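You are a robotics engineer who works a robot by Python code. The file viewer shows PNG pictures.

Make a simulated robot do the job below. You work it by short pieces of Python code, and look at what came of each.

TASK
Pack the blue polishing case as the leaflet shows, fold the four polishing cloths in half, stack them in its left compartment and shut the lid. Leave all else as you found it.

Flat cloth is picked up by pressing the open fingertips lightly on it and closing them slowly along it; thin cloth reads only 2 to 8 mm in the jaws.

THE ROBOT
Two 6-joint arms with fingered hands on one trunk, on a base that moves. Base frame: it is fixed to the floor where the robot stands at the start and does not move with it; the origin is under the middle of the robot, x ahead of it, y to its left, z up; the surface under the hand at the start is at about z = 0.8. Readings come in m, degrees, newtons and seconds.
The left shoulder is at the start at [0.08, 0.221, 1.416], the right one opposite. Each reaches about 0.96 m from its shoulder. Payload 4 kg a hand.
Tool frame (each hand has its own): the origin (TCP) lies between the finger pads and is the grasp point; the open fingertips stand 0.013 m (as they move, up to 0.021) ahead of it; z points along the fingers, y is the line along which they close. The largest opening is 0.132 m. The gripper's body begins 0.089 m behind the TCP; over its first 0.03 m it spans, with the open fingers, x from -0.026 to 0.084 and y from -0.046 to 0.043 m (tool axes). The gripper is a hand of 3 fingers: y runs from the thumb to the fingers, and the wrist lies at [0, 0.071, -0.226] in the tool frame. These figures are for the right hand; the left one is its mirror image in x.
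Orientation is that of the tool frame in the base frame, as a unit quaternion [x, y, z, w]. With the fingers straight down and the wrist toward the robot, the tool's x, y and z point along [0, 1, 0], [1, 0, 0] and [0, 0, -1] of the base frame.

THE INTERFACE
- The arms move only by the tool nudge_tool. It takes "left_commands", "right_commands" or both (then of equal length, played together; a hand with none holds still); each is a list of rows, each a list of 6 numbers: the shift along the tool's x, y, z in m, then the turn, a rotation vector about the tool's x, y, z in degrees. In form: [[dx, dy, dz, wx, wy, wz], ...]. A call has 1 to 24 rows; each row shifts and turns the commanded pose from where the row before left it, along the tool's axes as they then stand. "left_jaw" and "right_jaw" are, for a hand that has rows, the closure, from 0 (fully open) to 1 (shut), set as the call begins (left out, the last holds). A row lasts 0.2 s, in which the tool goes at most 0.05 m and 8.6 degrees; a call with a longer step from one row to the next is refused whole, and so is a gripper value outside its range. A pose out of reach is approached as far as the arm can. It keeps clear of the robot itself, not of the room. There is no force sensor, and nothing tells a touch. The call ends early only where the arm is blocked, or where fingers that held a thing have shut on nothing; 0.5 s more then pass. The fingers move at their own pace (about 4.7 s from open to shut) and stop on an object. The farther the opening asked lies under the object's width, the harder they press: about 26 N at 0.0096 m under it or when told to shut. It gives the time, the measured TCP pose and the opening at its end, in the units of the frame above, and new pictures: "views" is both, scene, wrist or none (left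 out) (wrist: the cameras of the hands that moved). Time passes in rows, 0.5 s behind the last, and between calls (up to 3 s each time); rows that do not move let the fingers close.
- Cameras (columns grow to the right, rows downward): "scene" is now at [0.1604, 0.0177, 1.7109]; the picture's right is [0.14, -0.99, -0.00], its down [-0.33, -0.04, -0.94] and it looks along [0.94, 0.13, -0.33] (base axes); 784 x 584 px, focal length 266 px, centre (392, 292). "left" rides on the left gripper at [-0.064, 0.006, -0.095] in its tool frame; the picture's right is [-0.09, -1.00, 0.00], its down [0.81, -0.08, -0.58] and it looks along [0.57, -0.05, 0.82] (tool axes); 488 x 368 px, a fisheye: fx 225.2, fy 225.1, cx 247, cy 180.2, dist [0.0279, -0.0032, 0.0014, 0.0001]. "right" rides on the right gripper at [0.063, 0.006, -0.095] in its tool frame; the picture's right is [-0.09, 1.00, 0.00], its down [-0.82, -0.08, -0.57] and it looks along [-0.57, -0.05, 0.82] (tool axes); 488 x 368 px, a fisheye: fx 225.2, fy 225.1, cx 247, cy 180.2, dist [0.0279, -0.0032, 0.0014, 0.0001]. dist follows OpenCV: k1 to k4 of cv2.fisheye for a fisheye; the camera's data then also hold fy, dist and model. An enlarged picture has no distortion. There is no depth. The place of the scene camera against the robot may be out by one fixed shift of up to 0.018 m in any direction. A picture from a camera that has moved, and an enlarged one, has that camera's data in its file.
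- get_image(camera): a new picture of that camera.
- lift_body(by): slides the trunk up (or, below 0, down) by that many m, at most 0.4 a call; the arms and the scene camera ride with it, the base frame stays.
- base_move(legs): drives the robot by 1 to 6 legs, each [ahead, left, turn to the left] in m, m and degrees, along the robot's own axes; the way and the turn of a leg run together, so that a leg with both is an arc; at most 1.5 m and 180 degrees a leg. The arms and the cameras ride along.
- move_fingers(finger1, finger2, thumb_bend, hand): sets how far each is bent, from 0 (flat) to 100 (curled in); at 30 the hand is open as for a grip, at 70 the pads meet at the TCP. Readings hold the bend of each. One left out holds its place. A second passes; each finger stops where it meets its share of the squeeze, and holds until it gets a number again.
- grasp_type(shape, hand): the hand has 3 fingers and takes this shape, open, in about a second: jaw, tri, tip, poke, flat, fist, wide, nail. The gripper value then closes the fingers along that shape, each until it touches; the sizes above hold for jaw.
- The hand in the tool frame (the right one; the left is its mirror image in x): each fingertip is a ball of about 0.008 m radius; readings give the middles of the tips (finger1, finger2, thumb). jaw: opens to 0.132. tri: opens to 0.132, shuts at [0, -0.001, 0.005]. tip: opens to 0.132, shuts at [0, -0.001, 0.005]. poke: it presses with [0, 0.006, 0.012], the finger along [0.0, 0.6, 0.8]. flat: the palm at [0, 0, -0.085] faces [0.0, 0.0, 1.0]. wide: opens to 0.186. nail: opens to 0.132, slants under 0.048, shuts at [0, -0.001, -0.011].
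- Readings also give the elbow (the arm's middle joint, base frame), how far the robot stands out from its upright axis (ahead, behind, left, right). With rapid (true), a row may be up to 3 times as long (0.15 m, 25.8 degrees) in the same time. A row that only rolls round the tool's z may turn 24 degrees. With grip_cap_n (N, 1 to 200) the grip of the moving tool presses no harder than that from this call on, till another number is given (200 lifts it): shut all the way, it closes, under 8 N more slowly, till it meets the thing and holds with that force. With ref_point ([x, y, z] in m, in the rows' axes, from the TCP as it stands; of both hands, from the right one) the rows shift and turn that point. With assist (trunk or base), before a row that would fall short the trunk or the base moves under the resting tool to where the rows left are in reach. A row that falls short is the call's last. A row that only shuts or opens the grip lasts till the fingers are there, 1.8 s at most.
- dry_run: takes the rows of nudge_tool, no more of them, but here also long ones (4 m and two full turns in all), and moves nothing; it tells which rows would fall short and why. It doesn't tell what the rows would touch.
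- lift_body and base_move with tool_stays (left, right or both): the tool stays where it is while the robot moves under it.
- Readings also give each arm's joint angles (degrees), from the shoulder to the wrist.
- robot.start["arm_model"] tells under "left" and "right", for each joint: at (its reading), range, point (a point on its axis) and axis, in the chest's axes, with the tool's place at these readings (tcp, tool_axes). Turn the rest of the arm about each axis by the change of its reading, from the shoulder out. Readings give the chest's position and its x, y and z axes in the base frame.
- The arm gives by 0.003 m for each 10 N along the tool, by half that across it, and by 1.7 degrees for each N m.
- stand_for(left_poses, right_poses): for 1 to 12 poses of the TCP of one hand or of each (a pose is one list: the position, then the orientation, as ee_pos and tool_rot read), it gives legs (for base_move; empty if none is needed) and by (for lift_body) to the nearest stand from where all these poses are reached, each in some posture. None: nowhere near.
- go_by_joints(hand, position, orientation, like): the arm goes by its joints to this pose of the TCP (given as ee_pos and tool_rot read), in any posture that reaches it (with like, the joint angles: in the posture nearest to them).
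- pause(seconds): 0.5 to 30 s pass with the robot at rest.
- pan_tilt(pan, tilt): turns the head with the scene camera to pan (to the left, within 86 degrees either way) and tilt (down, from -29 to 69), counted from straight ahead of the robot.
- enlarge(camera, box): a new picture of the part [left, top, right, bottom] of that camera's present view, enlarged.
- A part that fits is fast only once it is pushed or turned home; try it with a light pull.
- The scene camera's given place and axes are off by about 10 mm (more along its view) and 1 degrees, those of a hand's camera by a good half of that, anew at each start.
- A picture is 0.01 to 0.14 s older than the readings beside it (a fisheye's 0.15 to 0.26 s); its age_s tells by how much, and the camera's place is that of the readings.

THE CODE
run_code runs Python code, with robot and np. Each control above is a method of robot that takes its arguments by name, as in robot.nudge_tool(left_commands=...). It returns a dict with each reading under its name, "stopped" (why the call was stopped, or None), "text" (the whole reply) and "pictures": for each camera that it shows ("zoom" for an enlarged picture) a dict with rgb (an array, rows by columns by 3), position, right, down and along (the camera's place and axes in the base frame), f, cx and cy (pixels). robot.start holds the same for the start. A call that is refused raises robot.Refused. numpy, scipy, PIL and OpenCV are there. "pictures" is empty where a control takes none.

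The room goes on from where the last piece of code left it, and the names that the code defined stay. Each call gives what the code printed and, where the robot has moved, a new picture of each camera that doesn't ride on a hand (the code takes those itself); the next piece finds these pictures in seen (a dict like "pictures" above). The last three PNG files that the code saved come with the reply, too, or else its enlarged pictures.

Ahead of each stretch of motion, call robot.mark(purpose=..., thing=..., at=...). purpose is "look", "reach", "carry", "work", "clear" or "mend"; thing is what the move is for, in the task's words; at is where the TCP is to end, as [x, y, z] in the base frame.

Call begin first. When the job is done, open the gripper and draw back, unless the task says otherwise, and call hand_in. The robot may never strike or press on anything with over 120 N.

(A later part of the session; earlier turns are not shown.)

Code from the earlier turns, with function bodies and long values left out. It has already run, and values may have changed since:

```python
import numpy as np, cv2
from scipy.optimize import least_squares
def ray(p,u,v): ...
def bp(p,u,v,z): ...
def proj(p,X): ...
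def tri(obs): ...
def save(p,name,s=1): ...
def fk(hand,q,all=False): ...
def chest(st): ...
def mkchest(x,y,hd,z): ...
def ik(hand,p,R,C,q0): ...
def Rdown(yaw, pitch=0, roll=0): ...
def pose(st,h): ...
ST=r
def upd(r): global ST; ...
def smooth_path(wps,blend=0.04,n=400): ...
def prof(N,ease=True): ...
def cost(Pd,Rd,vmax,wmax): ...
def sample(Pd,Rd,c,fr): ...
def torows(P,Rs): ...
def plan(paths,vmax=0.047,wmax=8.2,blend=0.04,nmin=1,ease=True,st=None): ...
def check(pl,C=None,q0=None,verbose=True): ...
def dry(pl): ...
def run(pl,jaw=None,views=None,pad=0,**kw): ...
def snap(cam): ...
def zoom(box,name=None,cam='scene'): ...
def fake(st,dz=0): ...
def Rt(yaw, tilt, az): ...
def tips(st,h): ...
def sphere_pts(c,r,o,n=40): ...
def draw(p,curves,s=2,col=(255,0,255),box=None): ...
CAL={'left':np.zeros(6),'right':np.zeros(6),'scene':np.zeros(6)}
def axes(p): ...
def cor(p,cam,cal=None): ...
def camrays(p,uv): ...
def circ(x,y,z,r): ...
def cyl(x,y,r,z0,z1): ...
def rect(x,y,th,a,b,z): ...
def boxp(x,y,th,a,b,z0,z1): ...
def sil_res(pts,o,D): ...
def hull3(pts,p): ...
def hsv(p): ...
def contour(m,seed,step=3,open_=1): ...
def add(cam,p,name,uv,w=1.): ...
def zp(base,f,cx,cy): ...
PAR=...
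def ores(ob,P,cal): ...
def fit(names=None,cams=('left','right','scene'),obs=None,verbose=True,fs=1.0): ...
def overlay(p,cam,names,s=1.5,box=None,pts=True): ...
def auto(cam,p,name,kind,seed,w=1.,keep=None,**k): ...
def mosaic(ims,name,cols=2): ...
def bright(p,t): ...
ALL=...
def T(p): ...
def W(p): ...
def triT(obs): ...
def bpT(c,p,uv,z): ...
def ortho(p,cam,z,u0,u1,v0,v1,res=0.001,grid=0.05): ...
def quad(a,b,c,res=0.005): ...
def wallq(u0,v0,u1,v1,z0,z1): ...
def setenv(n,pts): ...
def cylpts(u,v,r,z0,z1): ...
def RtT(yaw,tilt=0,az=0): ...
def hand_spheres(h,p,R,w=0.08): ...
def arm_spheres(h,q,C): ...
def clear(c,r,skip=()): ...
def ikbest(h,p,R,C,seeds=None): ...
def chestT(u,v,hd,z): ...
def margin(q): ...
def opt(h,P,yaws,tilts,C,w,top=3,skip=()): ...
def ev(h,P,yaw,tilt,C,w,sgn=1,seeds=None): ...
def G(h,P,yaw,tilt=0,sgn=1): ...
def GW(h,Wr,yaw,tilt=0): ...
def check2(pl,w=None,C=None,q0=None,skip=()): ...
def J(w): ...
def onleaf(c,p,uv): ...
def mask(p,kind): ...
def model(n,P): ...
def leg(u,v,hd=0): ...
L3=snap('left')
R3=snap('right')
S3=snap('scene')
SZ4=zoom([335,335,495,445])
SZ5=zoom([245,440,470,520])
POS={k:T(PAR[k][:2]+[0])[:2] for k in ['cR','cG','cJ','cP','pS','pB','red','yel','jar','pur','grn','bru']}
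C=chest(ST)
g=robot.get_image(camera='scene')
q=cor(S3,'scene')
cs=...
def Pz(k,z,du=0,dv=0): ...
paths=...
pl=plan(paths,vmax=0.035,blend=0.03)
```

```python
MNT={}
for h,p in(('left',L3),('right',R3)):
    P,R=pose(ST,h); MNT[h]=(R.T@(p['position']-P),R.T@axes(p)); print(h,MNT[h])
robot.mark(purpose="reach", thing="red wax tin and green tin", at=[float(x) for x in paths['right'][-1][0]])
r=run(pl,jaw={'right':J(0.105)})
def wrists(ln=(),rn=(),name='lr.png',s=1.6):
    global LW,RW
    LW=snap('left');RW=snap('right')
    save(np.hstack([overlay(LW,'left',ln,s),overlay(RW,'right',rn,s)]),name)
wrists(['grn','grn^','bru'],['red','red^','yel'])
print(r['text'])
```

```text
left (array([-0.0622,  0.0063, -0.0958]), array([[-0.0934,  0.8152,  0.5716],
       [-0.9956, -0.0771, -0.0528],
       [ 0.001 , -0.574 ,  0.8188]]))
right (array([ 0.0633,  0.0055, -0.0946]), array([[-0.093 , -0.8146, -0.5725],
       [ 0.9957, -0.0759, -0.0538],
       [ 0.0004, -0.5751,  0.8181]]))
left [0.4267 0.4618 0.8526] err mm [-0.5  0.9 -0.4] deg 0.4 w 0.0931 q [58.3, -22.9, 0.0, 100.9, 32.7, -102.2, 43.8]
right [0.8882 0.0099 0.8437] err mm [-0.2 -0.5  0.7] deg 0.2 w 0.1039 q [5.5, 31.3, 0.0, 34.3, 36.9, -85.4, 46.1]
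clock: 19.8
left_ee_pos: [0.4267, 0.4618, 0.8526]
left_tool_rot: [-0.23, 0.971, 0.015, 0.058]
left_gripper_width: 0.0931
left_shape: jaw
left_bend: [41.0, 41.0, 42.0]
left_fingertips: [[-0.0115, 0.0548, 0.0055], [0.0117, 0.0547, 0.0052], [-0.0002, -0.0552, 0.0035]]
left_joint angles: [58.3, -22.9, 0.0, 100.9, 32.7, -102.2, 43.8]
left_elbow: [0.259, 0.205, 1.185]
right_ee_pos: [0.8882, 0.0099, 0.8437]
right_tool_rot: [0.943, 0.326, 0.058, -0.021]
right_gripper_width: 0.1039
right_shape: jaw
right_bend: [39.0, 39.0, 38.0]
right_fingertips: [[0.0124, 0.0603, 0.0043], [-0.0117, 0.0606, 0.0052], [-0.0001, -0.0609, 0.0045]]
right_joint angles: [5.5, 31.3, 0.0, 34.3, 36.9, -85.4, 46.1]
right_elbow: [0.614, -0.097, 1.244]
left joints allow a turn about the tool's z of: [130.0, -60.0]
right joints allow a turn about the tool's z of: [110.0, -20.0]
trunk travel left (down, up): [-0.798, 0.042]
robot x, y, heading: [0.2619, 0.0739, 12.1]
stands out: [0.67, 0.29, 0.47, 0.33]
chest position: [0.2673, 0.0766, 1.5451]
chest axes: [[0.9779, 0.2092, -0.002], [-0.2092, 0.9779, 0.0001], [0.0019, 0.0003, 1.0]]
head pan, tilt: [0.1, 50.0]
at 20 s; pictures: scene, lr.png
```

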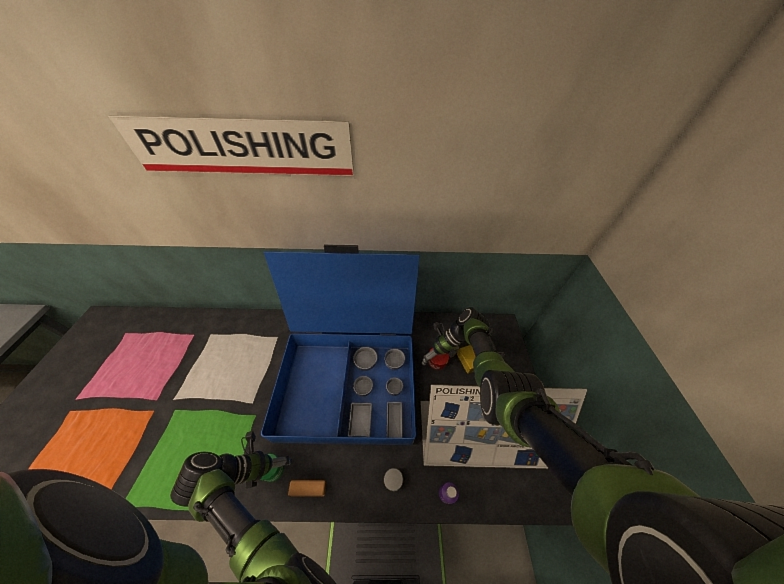

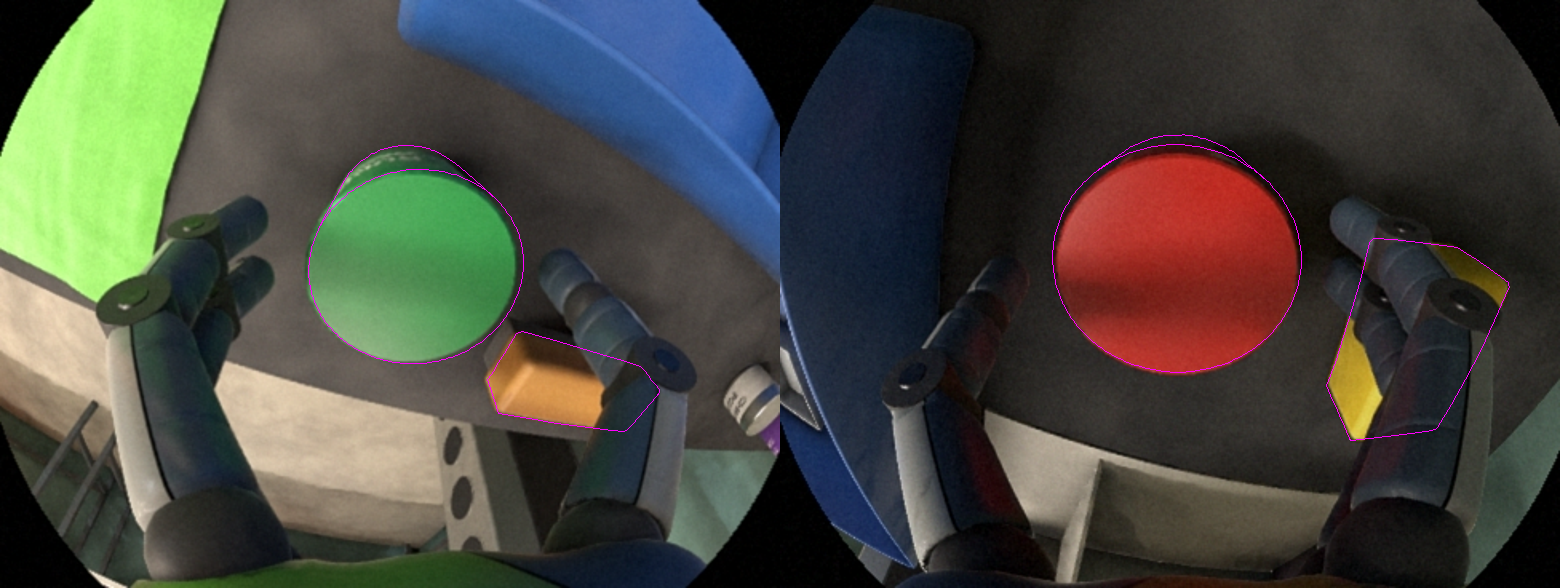

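```python
auto('left',LW,'grn','green',(258,165),keep=lambda u,v:v>130); auto('right',RW,'red^','red',(248,165),keep=lambda u,v:v>110)
fit(fs=1.5,verbose=False); print({k:np.array(PAR[k]).round(4) for k in('zt','zf','zr','red','grn','cR','cG')},CAL)
robot.mark(purpose="reach", thing="red wax tin and green tin", at=ST['right_ee_pos'])
Z=[[0.]*6]
r=upd(robot.nudge_tool(left_commands=Z,right_commands=Z,left_jaw=1.0,right_jaw=1.0,grip_cap_n=14))
print(r['text'])
wrists(['grn','grn^'],['red','red^'])
```

```text
{'zt': array([0.806]), 'zf': array([0.8111]), 'zr': array([0.8289]), 'red': array([0.8878, 0.0102, 0.0387, 0.0424]), 'grn': array([0.4271, 0.4615, 0.0317, 0.0583]), 'cR': array([0.8291, 0.2842, 0.0455]), 'cG': array([0.8511, 0.1734, 0.0394])} {'left': array([-0.0064,  0.0042, -0.0013, -0.0054,  0.0102,  0.0172]), 'right': array([ 0.0005,  0.0036,  0.0007,  0.0006, -0.0061, -0.0016]), 'scene': array([ 0.0008, -0.0009,  0.0052, -0.0031,  0.0145, -0.0089])}
clock: 21.9
left_ee_pos: [0.4275, 0.4618, 0.8522]
left_tool_rot: [-0.23, 0.971, 0.015, 0.058]
left_gripper_width: 0.0547
left_shape: jaw
left_bend: [54.0, 54.0, 53.0]
left_fingertips: [[-0.0115, 0.0357, 0.0056], [0.0118, 0.0353, 0.0042], [0.0002, -0.0363, 0.0027]]
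left_joint angles: [58.1, -22.8, 0.0, 100.8, 32.8, -102.0, 44.0]
left_elbow: [0.259, 0.205, 1.185]
right_ee_pos: [0.8873, 0.0105, 0.8439]
right_tool_rot: [0.943, 0.326, 0.058, -0.021]
right_gripper_width: 0.0679
right_shape: jaw
right_bend: [50.0, 49.0, 49.0]
right_fingertips: [[0.0122, 0.0414, 0.0046], [-0.0121, 0.0419, 0.0048], [0.0008, -0.044, 0.0039]]
right_joint angles: [5.4, 31.0, 0.0, 35.0, 36.9, -85.6, 46.3]
right_elbow: [0.613, -0.097, 1.243]
left joints allow a turn about the tool's z of: [130.0, -60.0]
right joints allow a turn about the tool's z of: [110.0, -20.0]
trunk travel left (down, up): [-0.798, 0.042]
robot x, y, heading: [0.2619, 0.0739, 12.1]
stands out: [0.67, 0.29, 0.47, 0.33]
chest position: [0.2671, 0.0766, 1.5451]
chest axes: [[0.9779, 0.2092, -0.0019], [-0.2092, 0.9779, 0.0001], [0.0018, 0.0003, 1.0]]
head pan, tilt: [0.1, 50.0]
at 22 s; pictures: scene, lr.png
```

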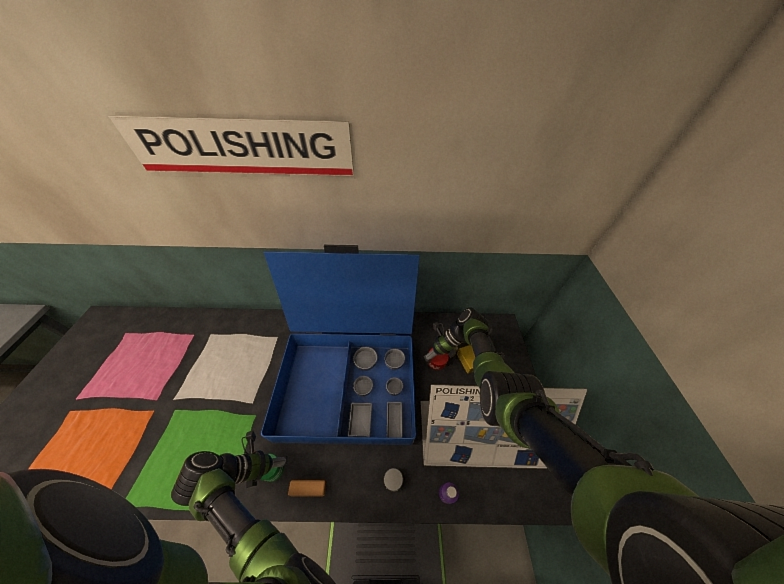

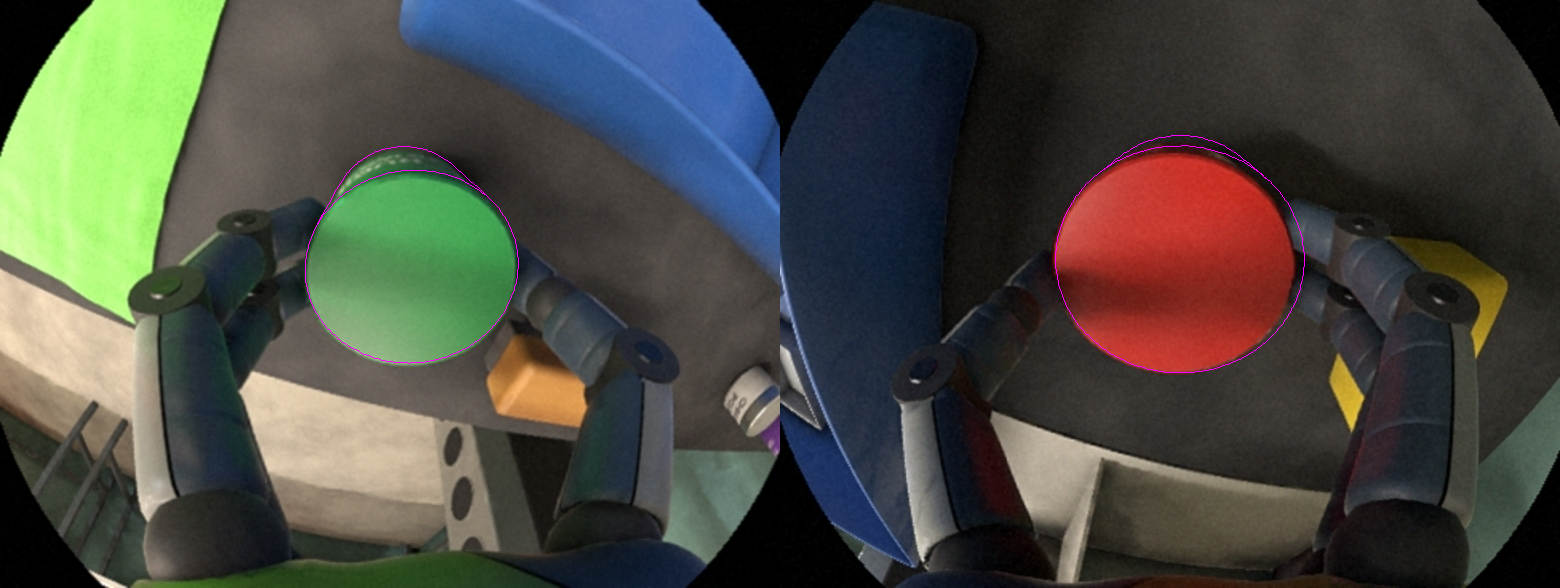

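```python
def intool(h,p,uv,x):
    P,R=pose(ST,h); o,d=ray(cor(p,h),*uv); o=R.T@(o-P); d=R.T@d; return o+d*(x-o[0])/d[0]
for uv,x in(((1365,225),0.022),((1440,295),0.023),((918,375),0.013),((1470,500),0.012),((915,520),0.0)):
    print('R',intool('right',RW,((uv[0]-781)/1.6,uv[1]/1.6),x))
for uv,x in(((245,220),-0.022),((165,288),-0.023),((650,350),-0.013)):
    print('L',intool('left',LW,(uv[0]/1.6,uv[1]/1.6),x))
ST0=dict(ST)
for uv,x in(((1420,228),0.022),((1455,300),0.023),((928,368),0.013)):
    P,R=np.zeros(3),np.eye(3); q=dict(R3); q['position']=MNT['right'][0]; q['right'],q['down'],q['along']=MNT['right'][1].T
    o,d=ray(cor(q,'right'),(uv[0]-781)/1.6,uv[1]/1.6); print('open',o+d*(x-o[0])/d[0])
zoom([150,430,300,510],'t.png');
```

```text
R [ 0.022   0.0489 -0.0199]
R [ 0.023   0.0506 -0.0513]
R [ 0.013  -0.0561 -0.0543]
R [ 0.012   0.0428 -0.0848]
R [-0.     -0.0515 -0.0821]
L [-0.022   0.0438 -0.0221]
L [-0.023   0.0491 -0.0526]
L [-0.013  -0.0511 -0.0528]
open [ 0.022   0.0641 -0.0231]
open [ 0.023   0.0528 -0.0536]
open [ 0.013  -0.054  -0.0524]
at 22 s; pictures: t.png
```

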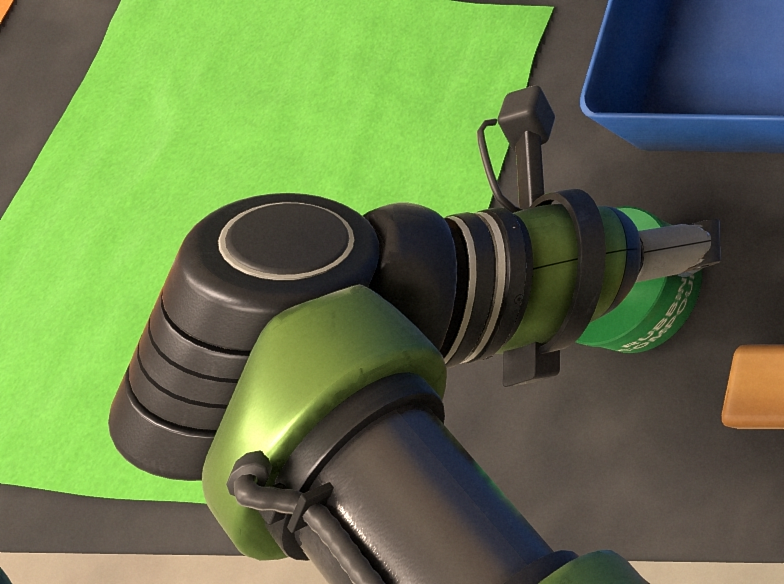

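```python
def hand_spheres(h,p,R,w=0.08):
    sx=1 if h=='right' else -1; S=[]
    K=np.array([(w/2+0.008,0.005,0.008),(0.029+0.27*w,-0.022,0.0095),(0.046+0.08*w,-0.053,0.0105),(0.038,-0.09,0.012)])
    for x,sg in((0.012,1),(-0.012,1),(0,-1)):
        for t in np.linspace(0,3,13):
            y,z,r=[np.interp(t,range(4),K[:,k]) for k in range(3)]; S.append((x,sg*y,z,r))
    nf=len(S)
    for z in(-0.105,-0.125): S+= [(0,-0.015,z,0.032),(0,0.015,z,0.032)]
    S+=[(sx*0.068,0.006,-0.103,0.02),(sx*0.045,0.006,-0.115,0.014),(0,0.01,-0.15,0.038)]
    S=np.array(S); return p+S[:,:3]@R.T,S[:,3],nf
def fitxy(cam,p,name,uv,free=(0,1)):
    key=name.strip('^'); ob=dict(cam=cam,p=p,name=name,D=camrays(p,uv)); P=dict(PAR); x0=np.array(PAR[key]); free=list(free)
    def f(x):
        y=x0.copy(); y[free]=x; P[key]=y; return ores(ob,P,CAL)*1000
    s=least_squares(f,x0[free],loss='cauchy',x_scale=0.005); y=x0.copy(); y[free]=s.x
    print(name,'fit',y,'shift mm',((y-x0)[free]*1000).round(1),'res',np.median(np.abs(f(s.x))).round(2)); return y
HELD={}
def hold(h,xy):
    P,R=pose(ST,h); HELD[h]=(R.T@(np.r_[xy,PAR['zt'][0]]-P),R); print(h,'bottom centre in tool',HELD[h][0])
def put(h,uv,zb,yaw,tilt):
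    _,R=G(h,(0,0,0),yaw,tilt); return W((uv[0],uv[1],zb))-R@HELD[h][0],R
c=contour(mask(RW,'red'),(248,165)); y=fitxy('right',RW,'red^',c,(0,1,2)); hold('right',y[:2])
c=contour(mask(LW,'green'),(258,165)); y=fitxy('left',LW,'grn',c[c[:,1]>130],(0,1,2)); hold('left',y[:2])
POS.update({k:T(PAR[k][:2]+[0])[:2] for k in POS})
for yaw in(-125,-130,-135,-140):
    print(yaw,[clear(*hand_spheres('right',*put('right',POS['cR'],0.811,yaw,7),w)[:2]) for w in(0.068,0.082)],[clear(*hand_spheres('left',*put('left',POS['cG'],0.811,-yaw,7),w)[:2]) for w in(0.055,0.07)])
```

```text
red^ fit [0.8863 0.0117 0.0384 0.0424] shift mm [-1.5  1.5 -0.3] res 0.35
right bottom centre in tool [-0.0047 -0.0015  0.0376]
grn fit [0.4266 0.4615 0.0323 0.0583] shift mm [-0.5  0.   0.6] res 0.56
left bottom centre in tool [0.0064 0.     0.0457]
-125 [(0.0143, 'case'), (0.0106, 'case')] [(0.0066, 'case'), (0.0044, 'case')]
-130 [(0.0164, 'case'), (0.0131, 'case')] [(0.0088, 'case'), (0.0068, 'case')]
-135 [(0.0153, 'case'), (0.0135, 'case')] [(0.0113, 'case'), (0.0095, 'case')]
-140 [(0.0121, 'case'), (0.0104, 'case')] [(0.0127, 'case'), (0.0108, 'case')]
at 22 s; pictures: none, as the robot has not moved
```

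```python
def up(h,dz,du=0,dv=0):
    P,R=pose(ST,h); return P+W((du,dv,dz)),R
def held_clear(pl,h,r,hh):
    P,Rs=pl[h]; out=[]
    for i in range(len(P)):
        b=P[i]+Rs[i].apply(HELD[h][0]); pts=np.vstack([circ(b[0],b[1],b[2],r),circ(b[0],b[1],b[2]+hh,r)])
        out.append(clear(pts,np.zeros(len(pts)))+(i,))
    print('    load',h,min(out))
paths={'right':[up('right',0.07),put('right',(0.865,-0.14),0.935,-78,7),put('right',(0.855,0.09),0.935,-125,7),put('right',POS['cR'],0.895,-132,7),put('right',POS['cR'],0.845,-132,7)],
       'left':[up('left',0.08),put('left',(0.54,0.37),0.93,112,7),put('left',(0.62,0.38),0.94,122,7)]}
pl=plan(paths,vmax=0.035,blend=0.03); o=check2(pl); held_clear(pl,'right',0.039,0.042); held_clear(pl,'left',0.032,0.06); dry(pl)
```

```text
right rows 15 maxerr 0.00 at 10 qmin [-31.  15.   0.  31.   8. -99.  45.] qmax [  5.  33.   0.  82.  41. -36. 157.] qend [-31.  27.   0.  49.   9. -36. 156.] maxstep 12.0 elbow end [0.53 0.02 1.23] elbow zmin 1.19
left rows 15 maxerr 0.00 at 9 qmin [  40.  -25.    0.  100.   33. -112.   45.] qmax [  57.  -16.    0.  121.   41. -100.   87.] qend [  40.  -16.    0.  118.   41. -100.   87.] maxstep 5.0 elbow end [0.26 0.26 1.17] elbow zmin 1.17
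    right hand clear (0.0191, 'case', 15) arm clear (0.0431, 'leaflet', 1)
    left hand clear (0.0517, 'case', 0) arm clear (0.1201, 'case', 0)
    between arms 0.236 at 15
    load right (0.0174, 'case', 15)
    load left (0.0282, 'case', 8)
every row is in reach
left fingertips at the last pose, as now bent (base frame): [[0.519, 0.528, 0.983], [0.501, 0.512, 0.98], [0.558, 0.468, 0.983]]
right fingertips at the last pose, as now bent (base frame): [[0.818, 0.241, 0.879], [0.797, 0.252, 0.876], [0.851, 0.32, 0.878]]
at 22 s; pictures: scene
```

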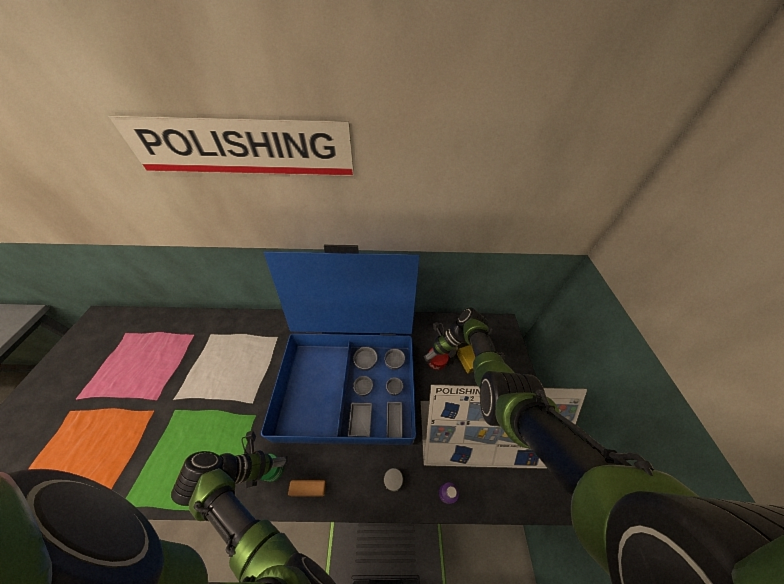

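```python
def L(p): return [float(x) for x in p]
robot.mark(purpose="carry", thing="red wax tin", at=L(put('right',POS['cR'],0.811,-132,7)[0]))
r=run(pl)
def showheld(h,p,r,hh,names,s=1.6):
    P,R=pose(ST,h); b=P+R@HELD[h][0]; q=cor(p,h)
    return draw(q,[hull3(model(n,PAR),q) for n in names]+[hull3(circ(b[0],b[1],b[2]+hh,r),q),hull3(circ(b[0],b[1],b[2],r),q)],s)
RW=snap('right'); sz=zoom([330,320,420,390])
mosaic([showheld('right',RW,0.0385,0.0424,['cR^','cG^','cJ^','cP^']),overlay(sz,'scene',['cR^','cG^','cJ^'],1)],'t.png')
```

```text
right [0.8285 0.2826 0.8826] err mm [ 0.1 -0.3 -0.3] deg 0.5 w 0.0679 q [-31.4, 25.6, 0.0, 51.1, 8.2, -36.7, 156.3]
left [0.5335 0.4941 0.9864] err mm [-0.6 -0.5  0.2] deg 0.6 w 0.0547 q [40.7, -16.4, 0.0, 118.7, 41.8, -100.1, 86.1]
at 26 s; pictures: scene, t.png
```

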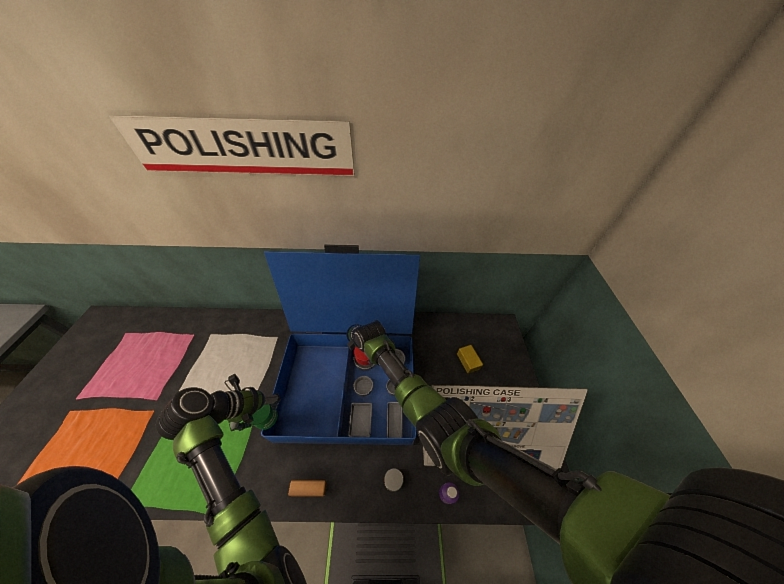

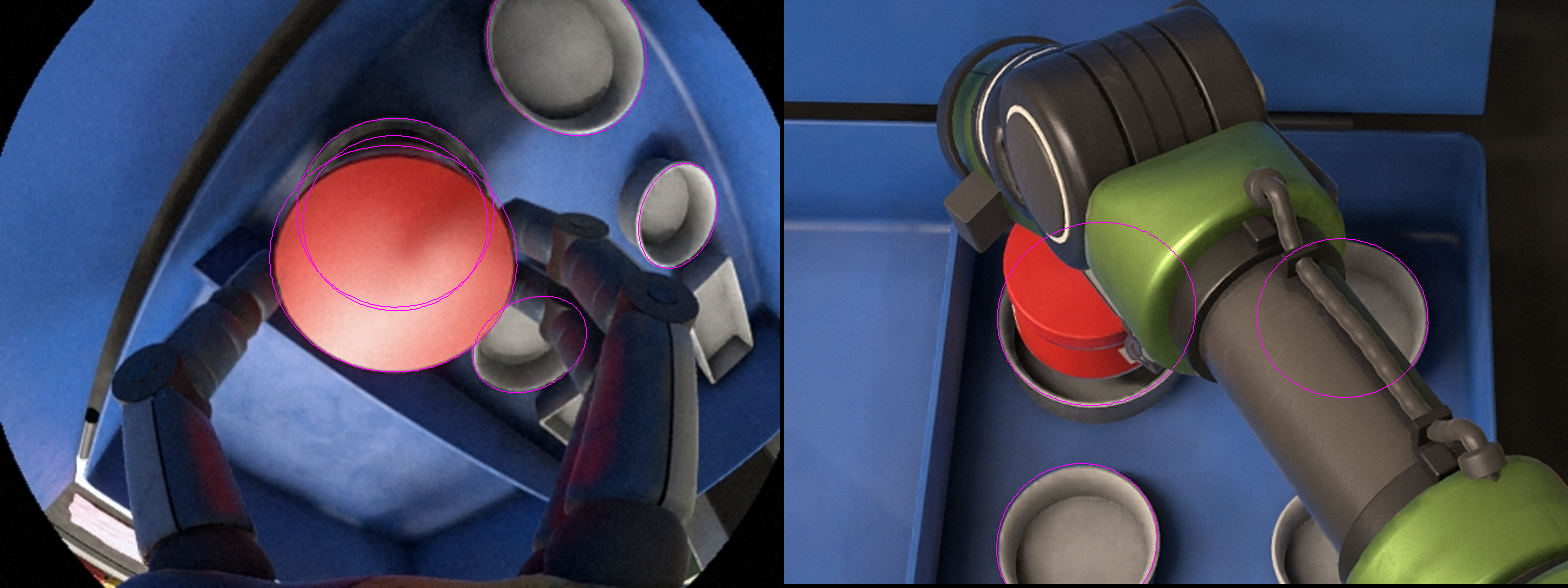

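```python
pl=plan({'right':[put('right',POS['cR'],0.811,-132,7)]},vmax=0.012); r=run(pl)
RW=snap('right'); sz=zoom([330,320,420,390])
im1=showheld('right',RW,0.0385,0.0424,['cR^','cG^','cJ^','cP^'])
PAR['redIn']=PAR['cR'][:2]
im2=draw(cor(sz,'scene'),[circ(*PAR['cR'][:2],0.811+0.0424,0.0385),circ(*PAR['cR'][:2],PAR['zr'][0],PAR['cR'][2])],1)
mosaic([im1,im2],'t.png'); del PAR['redIn']
```

```text
right [0.8289 0.284  0.8512] err mm [0.5 1.1 2.3] deg 0.3 w 0.0679 q [-31.4, 29.4, 0.0, 38.9, 10.2, -28.3, 154.6]
at 27 s; pictures: scene, t.png
```

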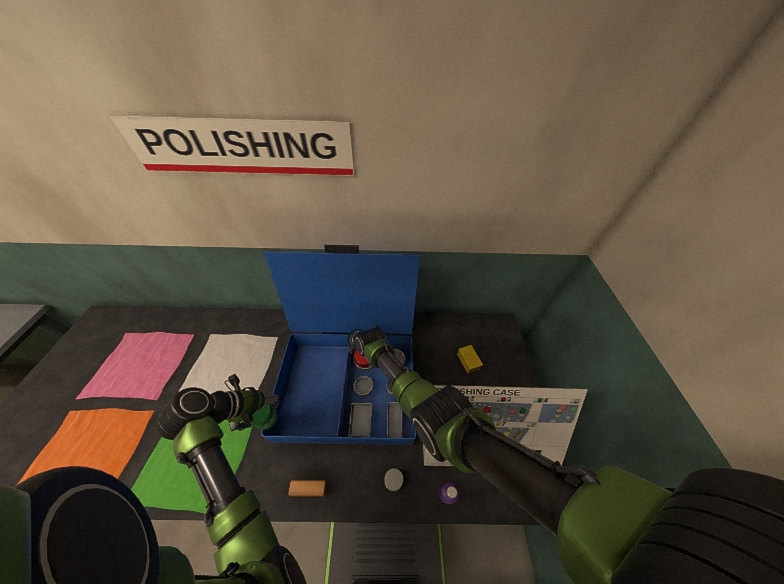

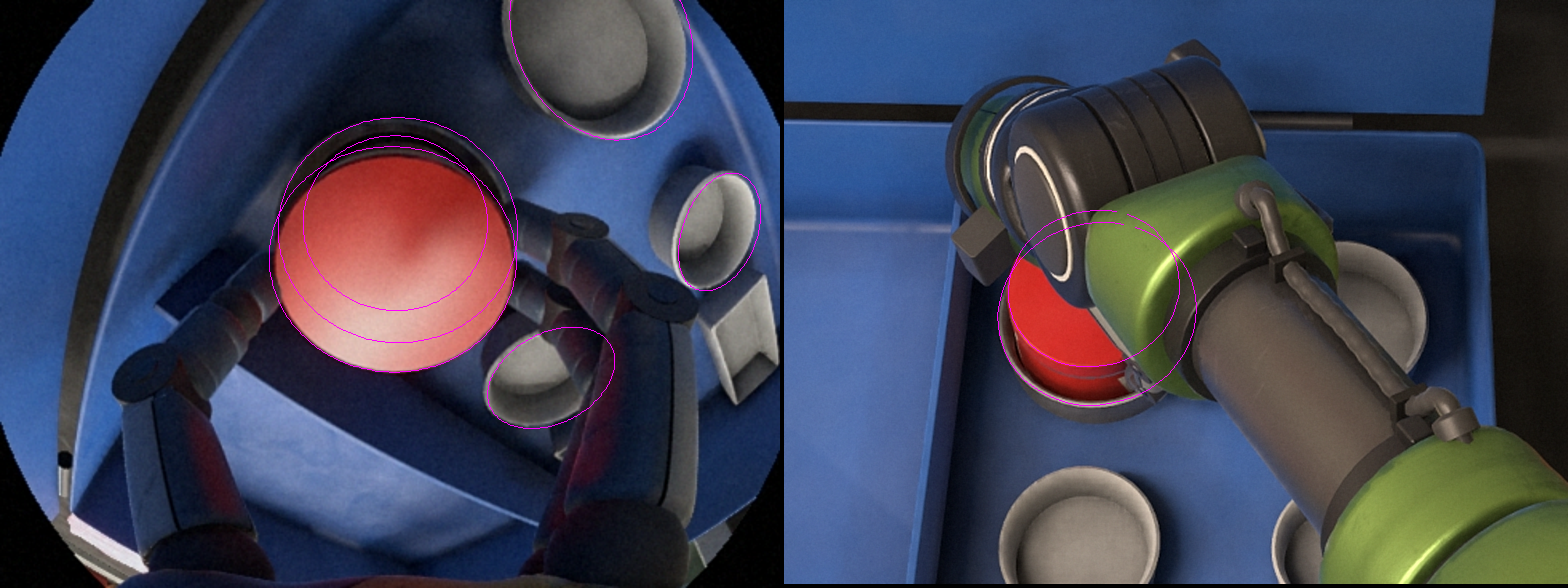

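```python
C=chest(ST)
for tilt in (0,8,-8):
    sg=1 if tilt>=0 else -1
    print('cP R',[ev('right',Pz('cP',0.857),y,abs(tilt),C,0.055,sg,([0,30,0,70,20,-90,40],)) for y in(20,10,0,-10,-20,-30)])
    print('pur R',[ev('right',Pz('pur',0.85),y,abs(tilt),C,0.07,sg,([0,-30,0,110,20,-90,40],)) for y in(-20,-40,-60,-80,-100)])
for tilt in (0,8):
    print('cJ L',[ev('left',Pz('cJ',0.849),y,tilt,C,0.06) for y in(30,45,120,135,150)])
    print('jar L',[ev('left',Pz('jar',0.842),y,tilt,C,0.075) for y in(30,45,60,90)])
    print('bru L',[ev('left',Pz('bru',0.841),y,tilt,C,0.06,1,([0,-30,0,110,20,-90,0],)) for y in(0.4,)],[ev('left',Pz('pB',0.848),y,tilt,C,0.045) for y in(90,)])
```

```text
cP R ['20/0 h0.031 a0.047lea el40 j7 5', '10/0 h0.039 a0.042lea el41 j7 13', '0/0 h0.035 a0.035lea el42 j7 22', '-10/0 h0.027 a0.028lea el45 j7 30', '-20/0 h0.020 a0.021lea el48 j7 39', '-30/0 h0.013 a0.015lea el51 j7 47']
pur R ['-20/0 h0.033 a0.081lea el104 j7 28', '-40/0 h0.036 a0.092lea el105 j7 39', '-60/0 h0.044 a0.108lea el106 j7 50', '-80/0 h0.054 a0.122lea el107 j7 61', '-100/0 h0.056 a0.130lea el108 j7 72']
cP R ['20/8 h0.025 a0.037lea el40 j7 -1', '10/8 h0.033 a0.029lea el43 j7 7', '0/8 h0.029 a0.021lea el46 j7 16', '-10/8 h0.021 a0.015lea el50 j7 25', '-20/8 h0.014 a0.009lea el54 j7 33', '-30/8 h0.008 a0.002lea el58 j7 42']
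pur R ['-20/8 h0.033 a0.089lea el104 j7 14', '-40/8 h0.036 a0.108lea el106 j7 26', '-60/8 h0.044 a0.130lea el107 j7 37', '-80/8 h0.055 a0.141lea el108 j7 48', '-100/8 h0.064 a0.149lea el109 j7 61']
cP R ['20/8 h0.035 a0.061lea el37 j7 11', '10/8 h0.042 a0.059lea el35 j7 19', '0/8 h0.036 a0.054lea el35 j7 28', '-10/8 h0.030 a0.049lea el36 j7 36', '-20/8 h0.024 a0.043lea el38 j7 44', '-30/8 h0.018 a0.035lea el40 j7 52']
pur R ['-20/8 h0.032 a0.071lea el102 j7 39', '-40/8 h0.036 a0.073lea el103 j7 51', '-60/8 h0.043 a0.083lea el104 j7 61', '-80/8 h0.037 a0.100lea el105 j7 70', '-100/8 h0.039 a0.108lea el106 j7 80']
cJ L ['30/0 h0.019 a0.087lid el53 j7 40', '45/0 h0.012 a0.098lid el57 j7 52', '120/0 h0.008 a0.122cas el77 j7 116', '135/0 h0.012 a0.123cas el79 j7 134', '150/0 h0.019 a0.125cas el80 j7 157']
jar L ['30/0 h0.033 a0.099cas el91 j7 72', '45/0 h0.039 a0.101cas el93 j7 82', '60/0 h0.042 a0.104cas el95 j7 94', '90/0 h0.038 a0.112cas el98 j7 125']
bru L ['0/0 h0.056 a0.109cas el101 j7 -1'] ['90/0 h-0.001 a0.077lea el83 j7 107']
cJ L ['30/8 h0.017 a0.102lid el58 j7 34', '45/8 h0.010 a0.118cas el63 j7 47', '120/8 h0.009 a0.124cas el80 j7 116', '135/8 h0.014 a0.127cas el81 j7 139', '150/8 h0.021 a0.130cas el81 j7 166']
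jar L ['30/8 h0.037 a0.104cas el94 j7 64', '45/8 h0.044 a0.110cas el96 j7 76', '60/8 h0.053 a0.115cas el98 j7 90', '90/8 h0.053 a0.126cas el99 j7 132']
bru L ['x'] ['90/8 h-0.001 a0.078lea el87 j7 105']
at 27 s; pictures: none, as the robot has not moved
```

```python
def jaw(**k):
    a={}
    cap=k.pop('cap',None)
    for h,w in k.items(): a[h+'_commands']=Z; a[h+'_jaw']=J(w)
    if cap: a['grip_cap_n']=cap
    r=upd(robot.nudge_tool(**a))
    for h in k: print(h,'w',r[h+'_gripper_width'],r[h+'_ee_pos'],r[h+'_fingertips'],r['stopped'])
    return r
def join(*pls,delay=None):
    """merge single-hand plans of different length; delay in rows; pads with holds"""
    out={}; delay=delay or {}
    for pl in pls:
        for h,(P,Rs) in pl.items():
            d=delay.get(h,0); ix=[0]*d+list(range(len(P))); out[h]=(P[ix],Rs[ix])
    N=max(len(v[0]) for v in out.values())
    for h,(P,Rs) in list(out.items()):
        ix=list(range(len(P)))+[len(P)-1]*(N-len(P)); out[h]=(P[ix],Rs[ix])
    return out
robot.mark(purpose="clear", thing="red wax tin", at=ST['right_ee_pos'])
r=jaw(right=0.084)
pr=plan({'right':[up('right',0.075,-0.003),G('right',(0.78,0.08,0.97),-120,5),G('right',(0.56,0.03,0.99),-85,0),G('right',(0.45,-0.08,0.97),-68,4,-1),G('right',Pz('pur',0.925),-65,5,-1),G('right',Pz('pur',0.851),-65,5,-1)]},vmax=0.042,blend=0.03)
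pll=plan({'left':[put('left',(0.76,0.25),0.935,130,7),put('left',(0.85,0.03),0.925,137,7),put('left',POS['cG'],0.89,137,7),put('left',POS['cG'],0.845,137,7)]},vmax=0.04,blend=0.03)
pl=join(pr,pll,delay={'left':len(pr['right'][0])-len(pll['left'][0])})
o=check2(pl); held_clear(pl,'left',0.032,0.06); dry(pl)
```

```text
right w 0.084 [0.8279, 0.2826, 0.8481] [[0.0118, 0.0506, 0.0058], [-0.0121, 0.0498, 0.0058], [-0.0004, -0.0514, 0.0034]] None
right rows 18 maxerr 0.00 at 2 qmin [ -35.  -37.    0.   35.    8. -105.   60.] qmax [  5.  31.   0. 128.  40. -27. 158.] qend [  5. -32.   0. 106.  32. -98.  60.] maxstep 14.0 elbow end [ 0.22 -0.14  1.21] elbow zmin 1.17
left rows 18 maxerr 0.00 at 17 qmin [ -26.  -16.    0.   60.    8. -100.   87.] qmax [ 40.  20.   0. 118.  42. -41. 156.] qend [-26.  20.   0.  60.   9. -41. 155.] maxstep 10.0 elbow end [0.46 0.27 1.21] elbow zmin 1.17
    right hand clear (0.0139, 'case', 0) arm clear (0.0719, 'leaflet', 0)
    left hand clear (0.0196, 'case', 18) arm clear (0.0857, 'lid', 18)
    between arms 0.123 at 7
    load left (0.0245, 'case', 17)
every row is in reach
left fingertips at the last pose, as now bent (base frame): [[0.828, 0.204, 0.886], [0.816, 0.184, 0.883], [0.882, 0.156, 0.885]]
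right fingertips at the last pose, as now bent (base frame): [[0.515, -0.093, 0.844], [0.496, -0.107, 0.846], [0.446, -0.018, 0.847]]
at 29 s; pictures: scene
```

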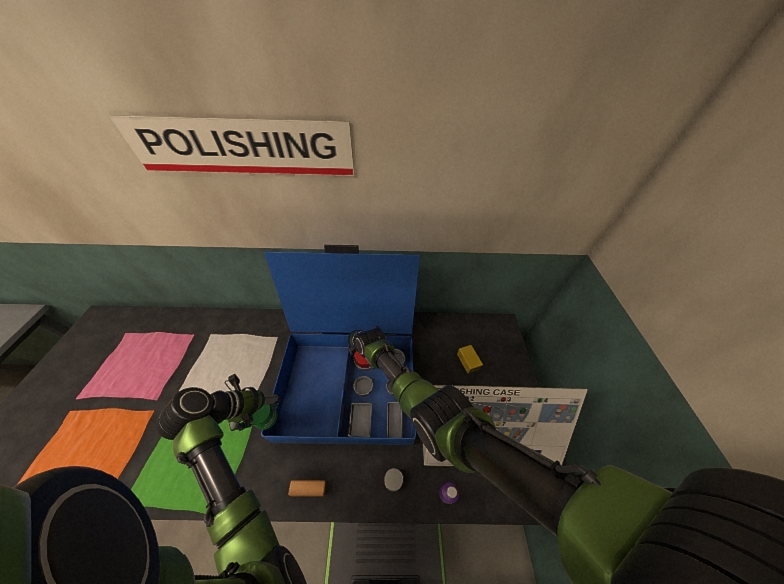

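```python
robot.mark(purpose="carry", thing="green tin", at=L(put('left',POS['cG'],0.8135,137,7)[0]))
r=run(pl)
LW=snap('left');RW=snap('right')
mosaic([showheld('left',LW,0.032,0.0583,['cR^','cG^','cJ^','cP^']),overlay(RW,'right',['pur','cap','jar'],1.6)],'t.png')
```

```text
right [ 0.4768 -0.0594  0.8511] err mm [-0.2 -0.4  0.1] deg 0.2 w 0.084 q [4.7, -32.8, 0.0, 106.4, 32.3, -97.9, 60.6]
left [0.8512 0.1749 0.8892] err mm [-0.4  0.8 -2. ] deg 0.5 w 0.0545 q [-26.3, 19.9, 0.0, 61.1, 8.7, -41.6, 155.4]
at 34 s; pictures: scene, t.png
```

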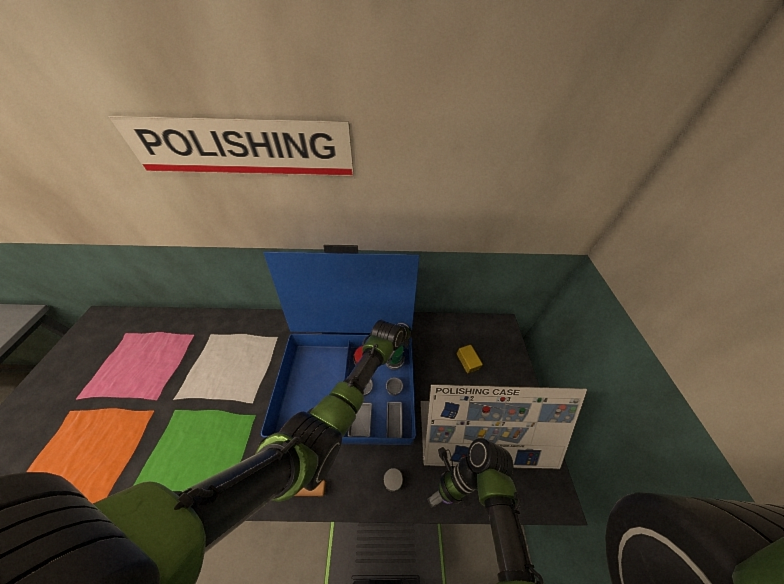

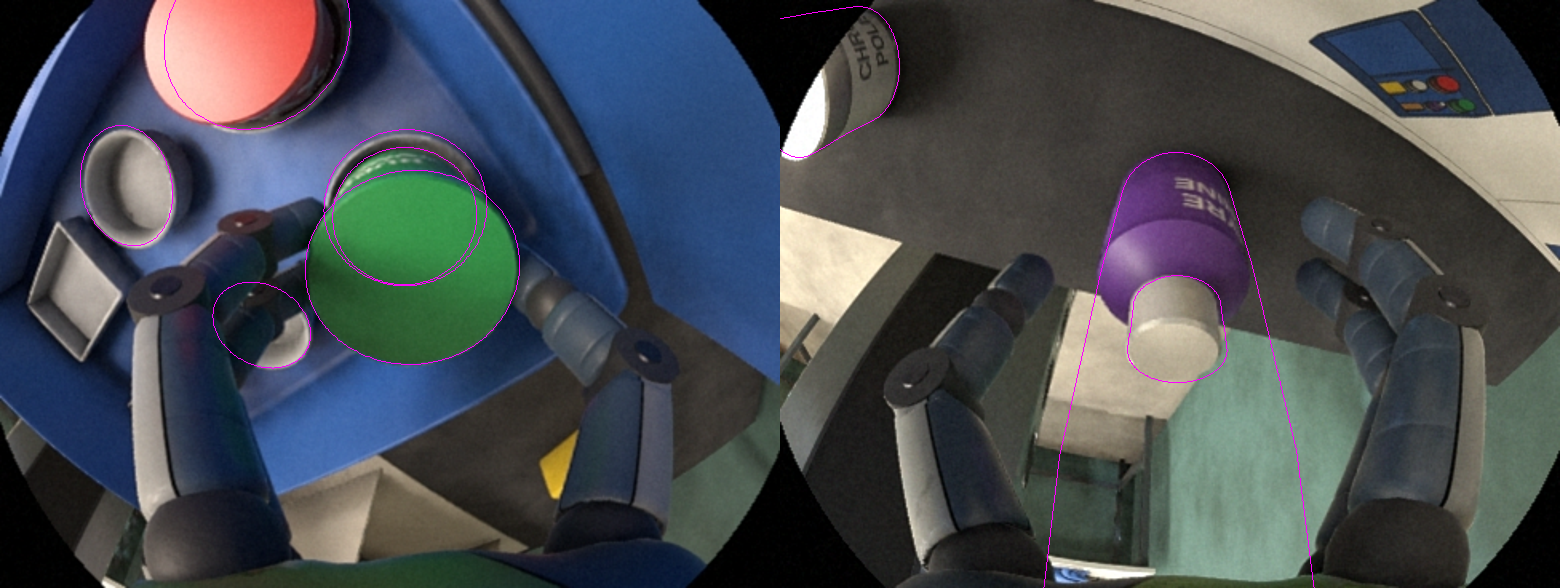

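```python
PAR['pur'][3]=0.05
y=fitxy('right',RW,'pur',[((1100-781)/1.6,262/1.6),((1251-781)/1.6,268/1.6),((1112-781)/1.6,310/1.6),((1238-781)/1.6,312/1.6),((1176-781)/1.6,153/1.6),((1126-781)/1.6,185/1.6),((1228-781)/1.6,185/1.6)],(3,))
pl=join(plan({'left':[put('left',POS['cG'],0.8135,137,7)]},vmax=0.012),plan({'right':[pose(ST,'right')]}))
r=run(pl,jaw={'right':1.0},grip_cap_n=10)
robot.mark(purpose="clear", thing="green tin", at=ST['left_ee_pos'])
r=jaw(left=0.072); print(r['right_gripper_width'],r['right_fingertips'])
wrists(['cR^','cG^','cJ^'],['pur','cap'])
for h,p in(('left',LW),('right',RW)):
    P,R=pose(ST,h); MNT[h]=(R.T@(p['position']-P),R.T@axes(p)); print(h,MNT[h][0])
```

```text
pur fit [ 0.477  -0.059   0.0229  0.0528  0.0122  0.0636  0.0791] shift mm [2.8] res 0.45
left [0.8524 0.1737 0.8597] err mm [ 0.8 -0.4  0. ] deg 0.2 w 0.0547 q [-26.3, 21.8, 0.0, 53.0, 10.4, -34.8, 153.5]
right [ 0.4765 -0.0592  0.8516] err mm [-0.3  0.2  0.5] deg 0.0 w 0.0523 q [4.5, -32.9, 0.0, 106.5, 32.4, -97.9, 60.7]
left w 0.071 [0.8522, 0.1743, 0.86] [[-0.0119, 0.0437, 0.0053], [0.0121, 0.0434, 0.005], [-0.0008, -0.0455, 0.0041]] None
0.0384 [[0.012, 0.0289, 0.0052], [-0.0117, 0.029, 0.0045], [0.0004, -0.0262, 0.004]]
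left [-0.0622  0.0064 -0.0955]
right [ 0.0636  0.0055 -0.0946]
at 36 s; pictures: scene, lr.png
```

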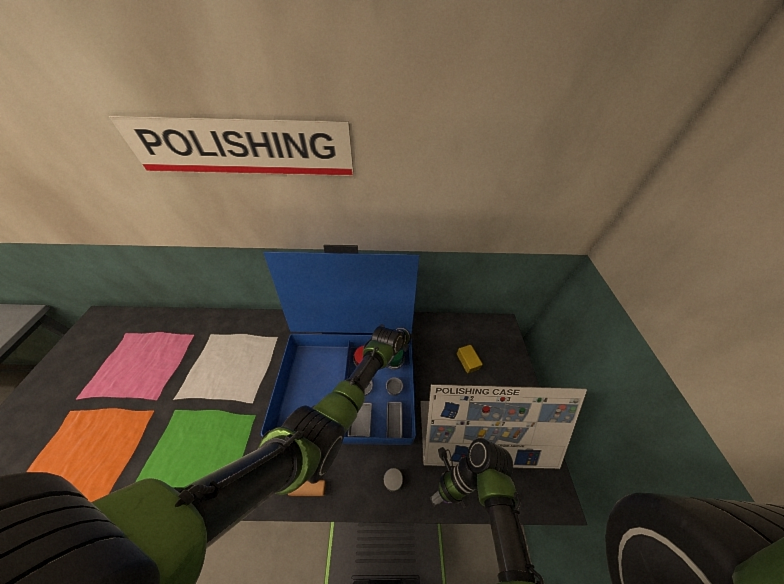

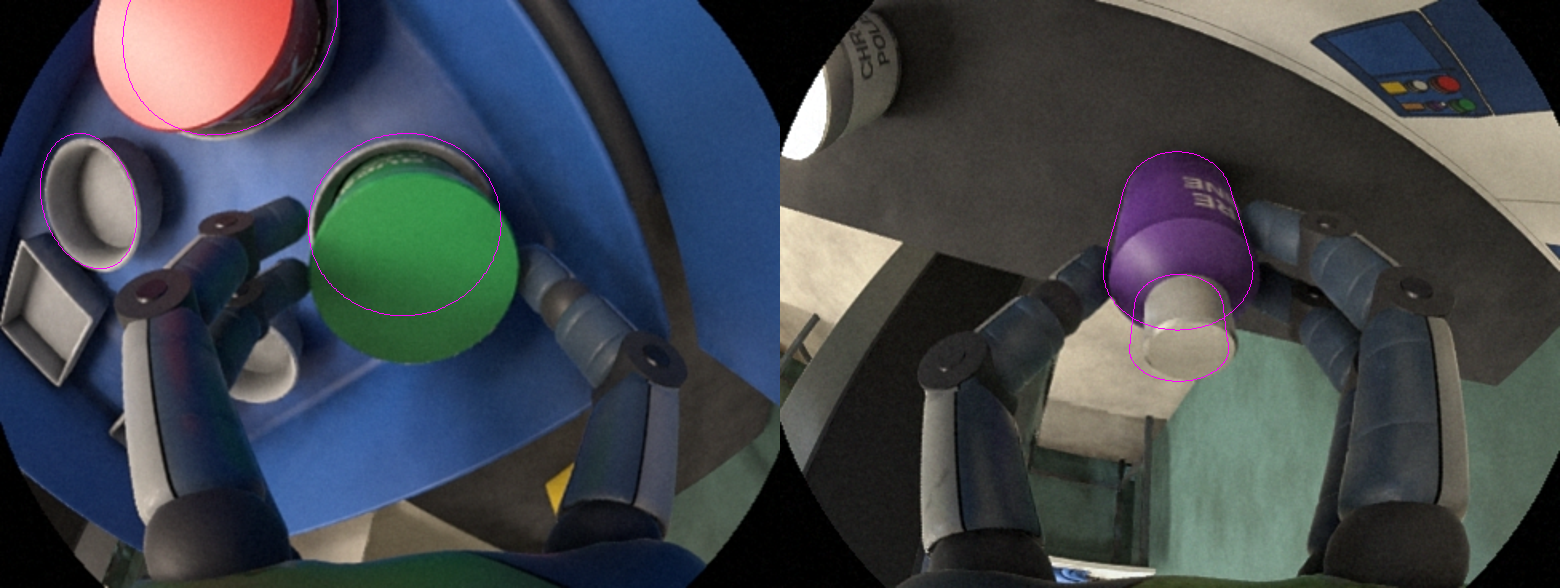

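```python
c=contour(mask(RW,'purple'),(248,125)); y=fitxy('right',RW,'pur',c[c[:,1]<135],(0,1)); hold('right',y[:2])
pll=plan({'left':[up('left',0.075,-0.003),G('left',(0.76,0.04,0.975),118,7),G('left',(0.56,0.03,0.975),66,8),G('left',Pz('jar',0.91),50,8),G('left',Pz('jar',0.842),50,8)]},vmax=0.04,blend=0.03)
pr=plan({'right':[up('right',0.05),put('right',(0.45,-0.2),0.93,-55,-5)]},vmax=0.025,blend=0.03)
pl=join(pll,pr); o=check2(pl); held_clear(pl,'right',0.023,0.08); dry(pl)
```

```text
pur fit [ 0.4768 -0.059   0.0229  0.05    0.0122  0.0636  0.0791] shift mm [-0.2 -0. ] res 0.64
right bottom centre in tool [0.0045 0.0001 0.0451]
left rows 17 maxerr 0.00 at 17 qmin [-47. -23.   0.  51.   9. -85.  80.] qmax [-25.  23.   0. 118.  42. -34. 156.] qend [-47. -21.   0.  97.  42. -70.  80.] maxstep 11.0 elbow end [0.21 0.36 1.18] elbow zmin 1.17
right rows 17 maxerr 2.70 at 7 qmin [   4.  -40.    0.  106.   24. -115.   53.] qmax [ 11. -32.   0. 131.  33. -98.  64.] qend [  11.  -40.    0.  131.   24. -115.   53.] maxstep 6.0 elbow end [ 0.17 -0.13  1.23] elbow zmin 1.21
    left hand clear (0.011, 'case', 0) arm clear (0.0799, 'lid', 0)
    right hand clear (0.0484, 'leaflet', 0) arm clear (0.0975, 'leaflet', 0)
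    between arms 0.111 at 15
    load right (0.0461, 'leaflet', 0)
right hand would fall short: row 5, 6, 7 (row 5: joint 5 at its end (1 is at the shoulder); short by 0.017 m and 2.0 degrees; the last pose is in reach with the trunk moved by -0.7 m; with assist the robot looks for a place from which the rows are in reach)
left fingertips at the last pose, as now bent (base frame): [[0.507, 0.132, 0.838], [0.486, 0.144, 0.835], [0.453, 0.06, 0.837]]
right fingertips at the last pose, as now bent (base frame): [[0.509, -0.12, 0.969], [0.493, -0.138, 0.971], [0.461, -0.091, 0.971]]
at 36 s; pictures: scene
```

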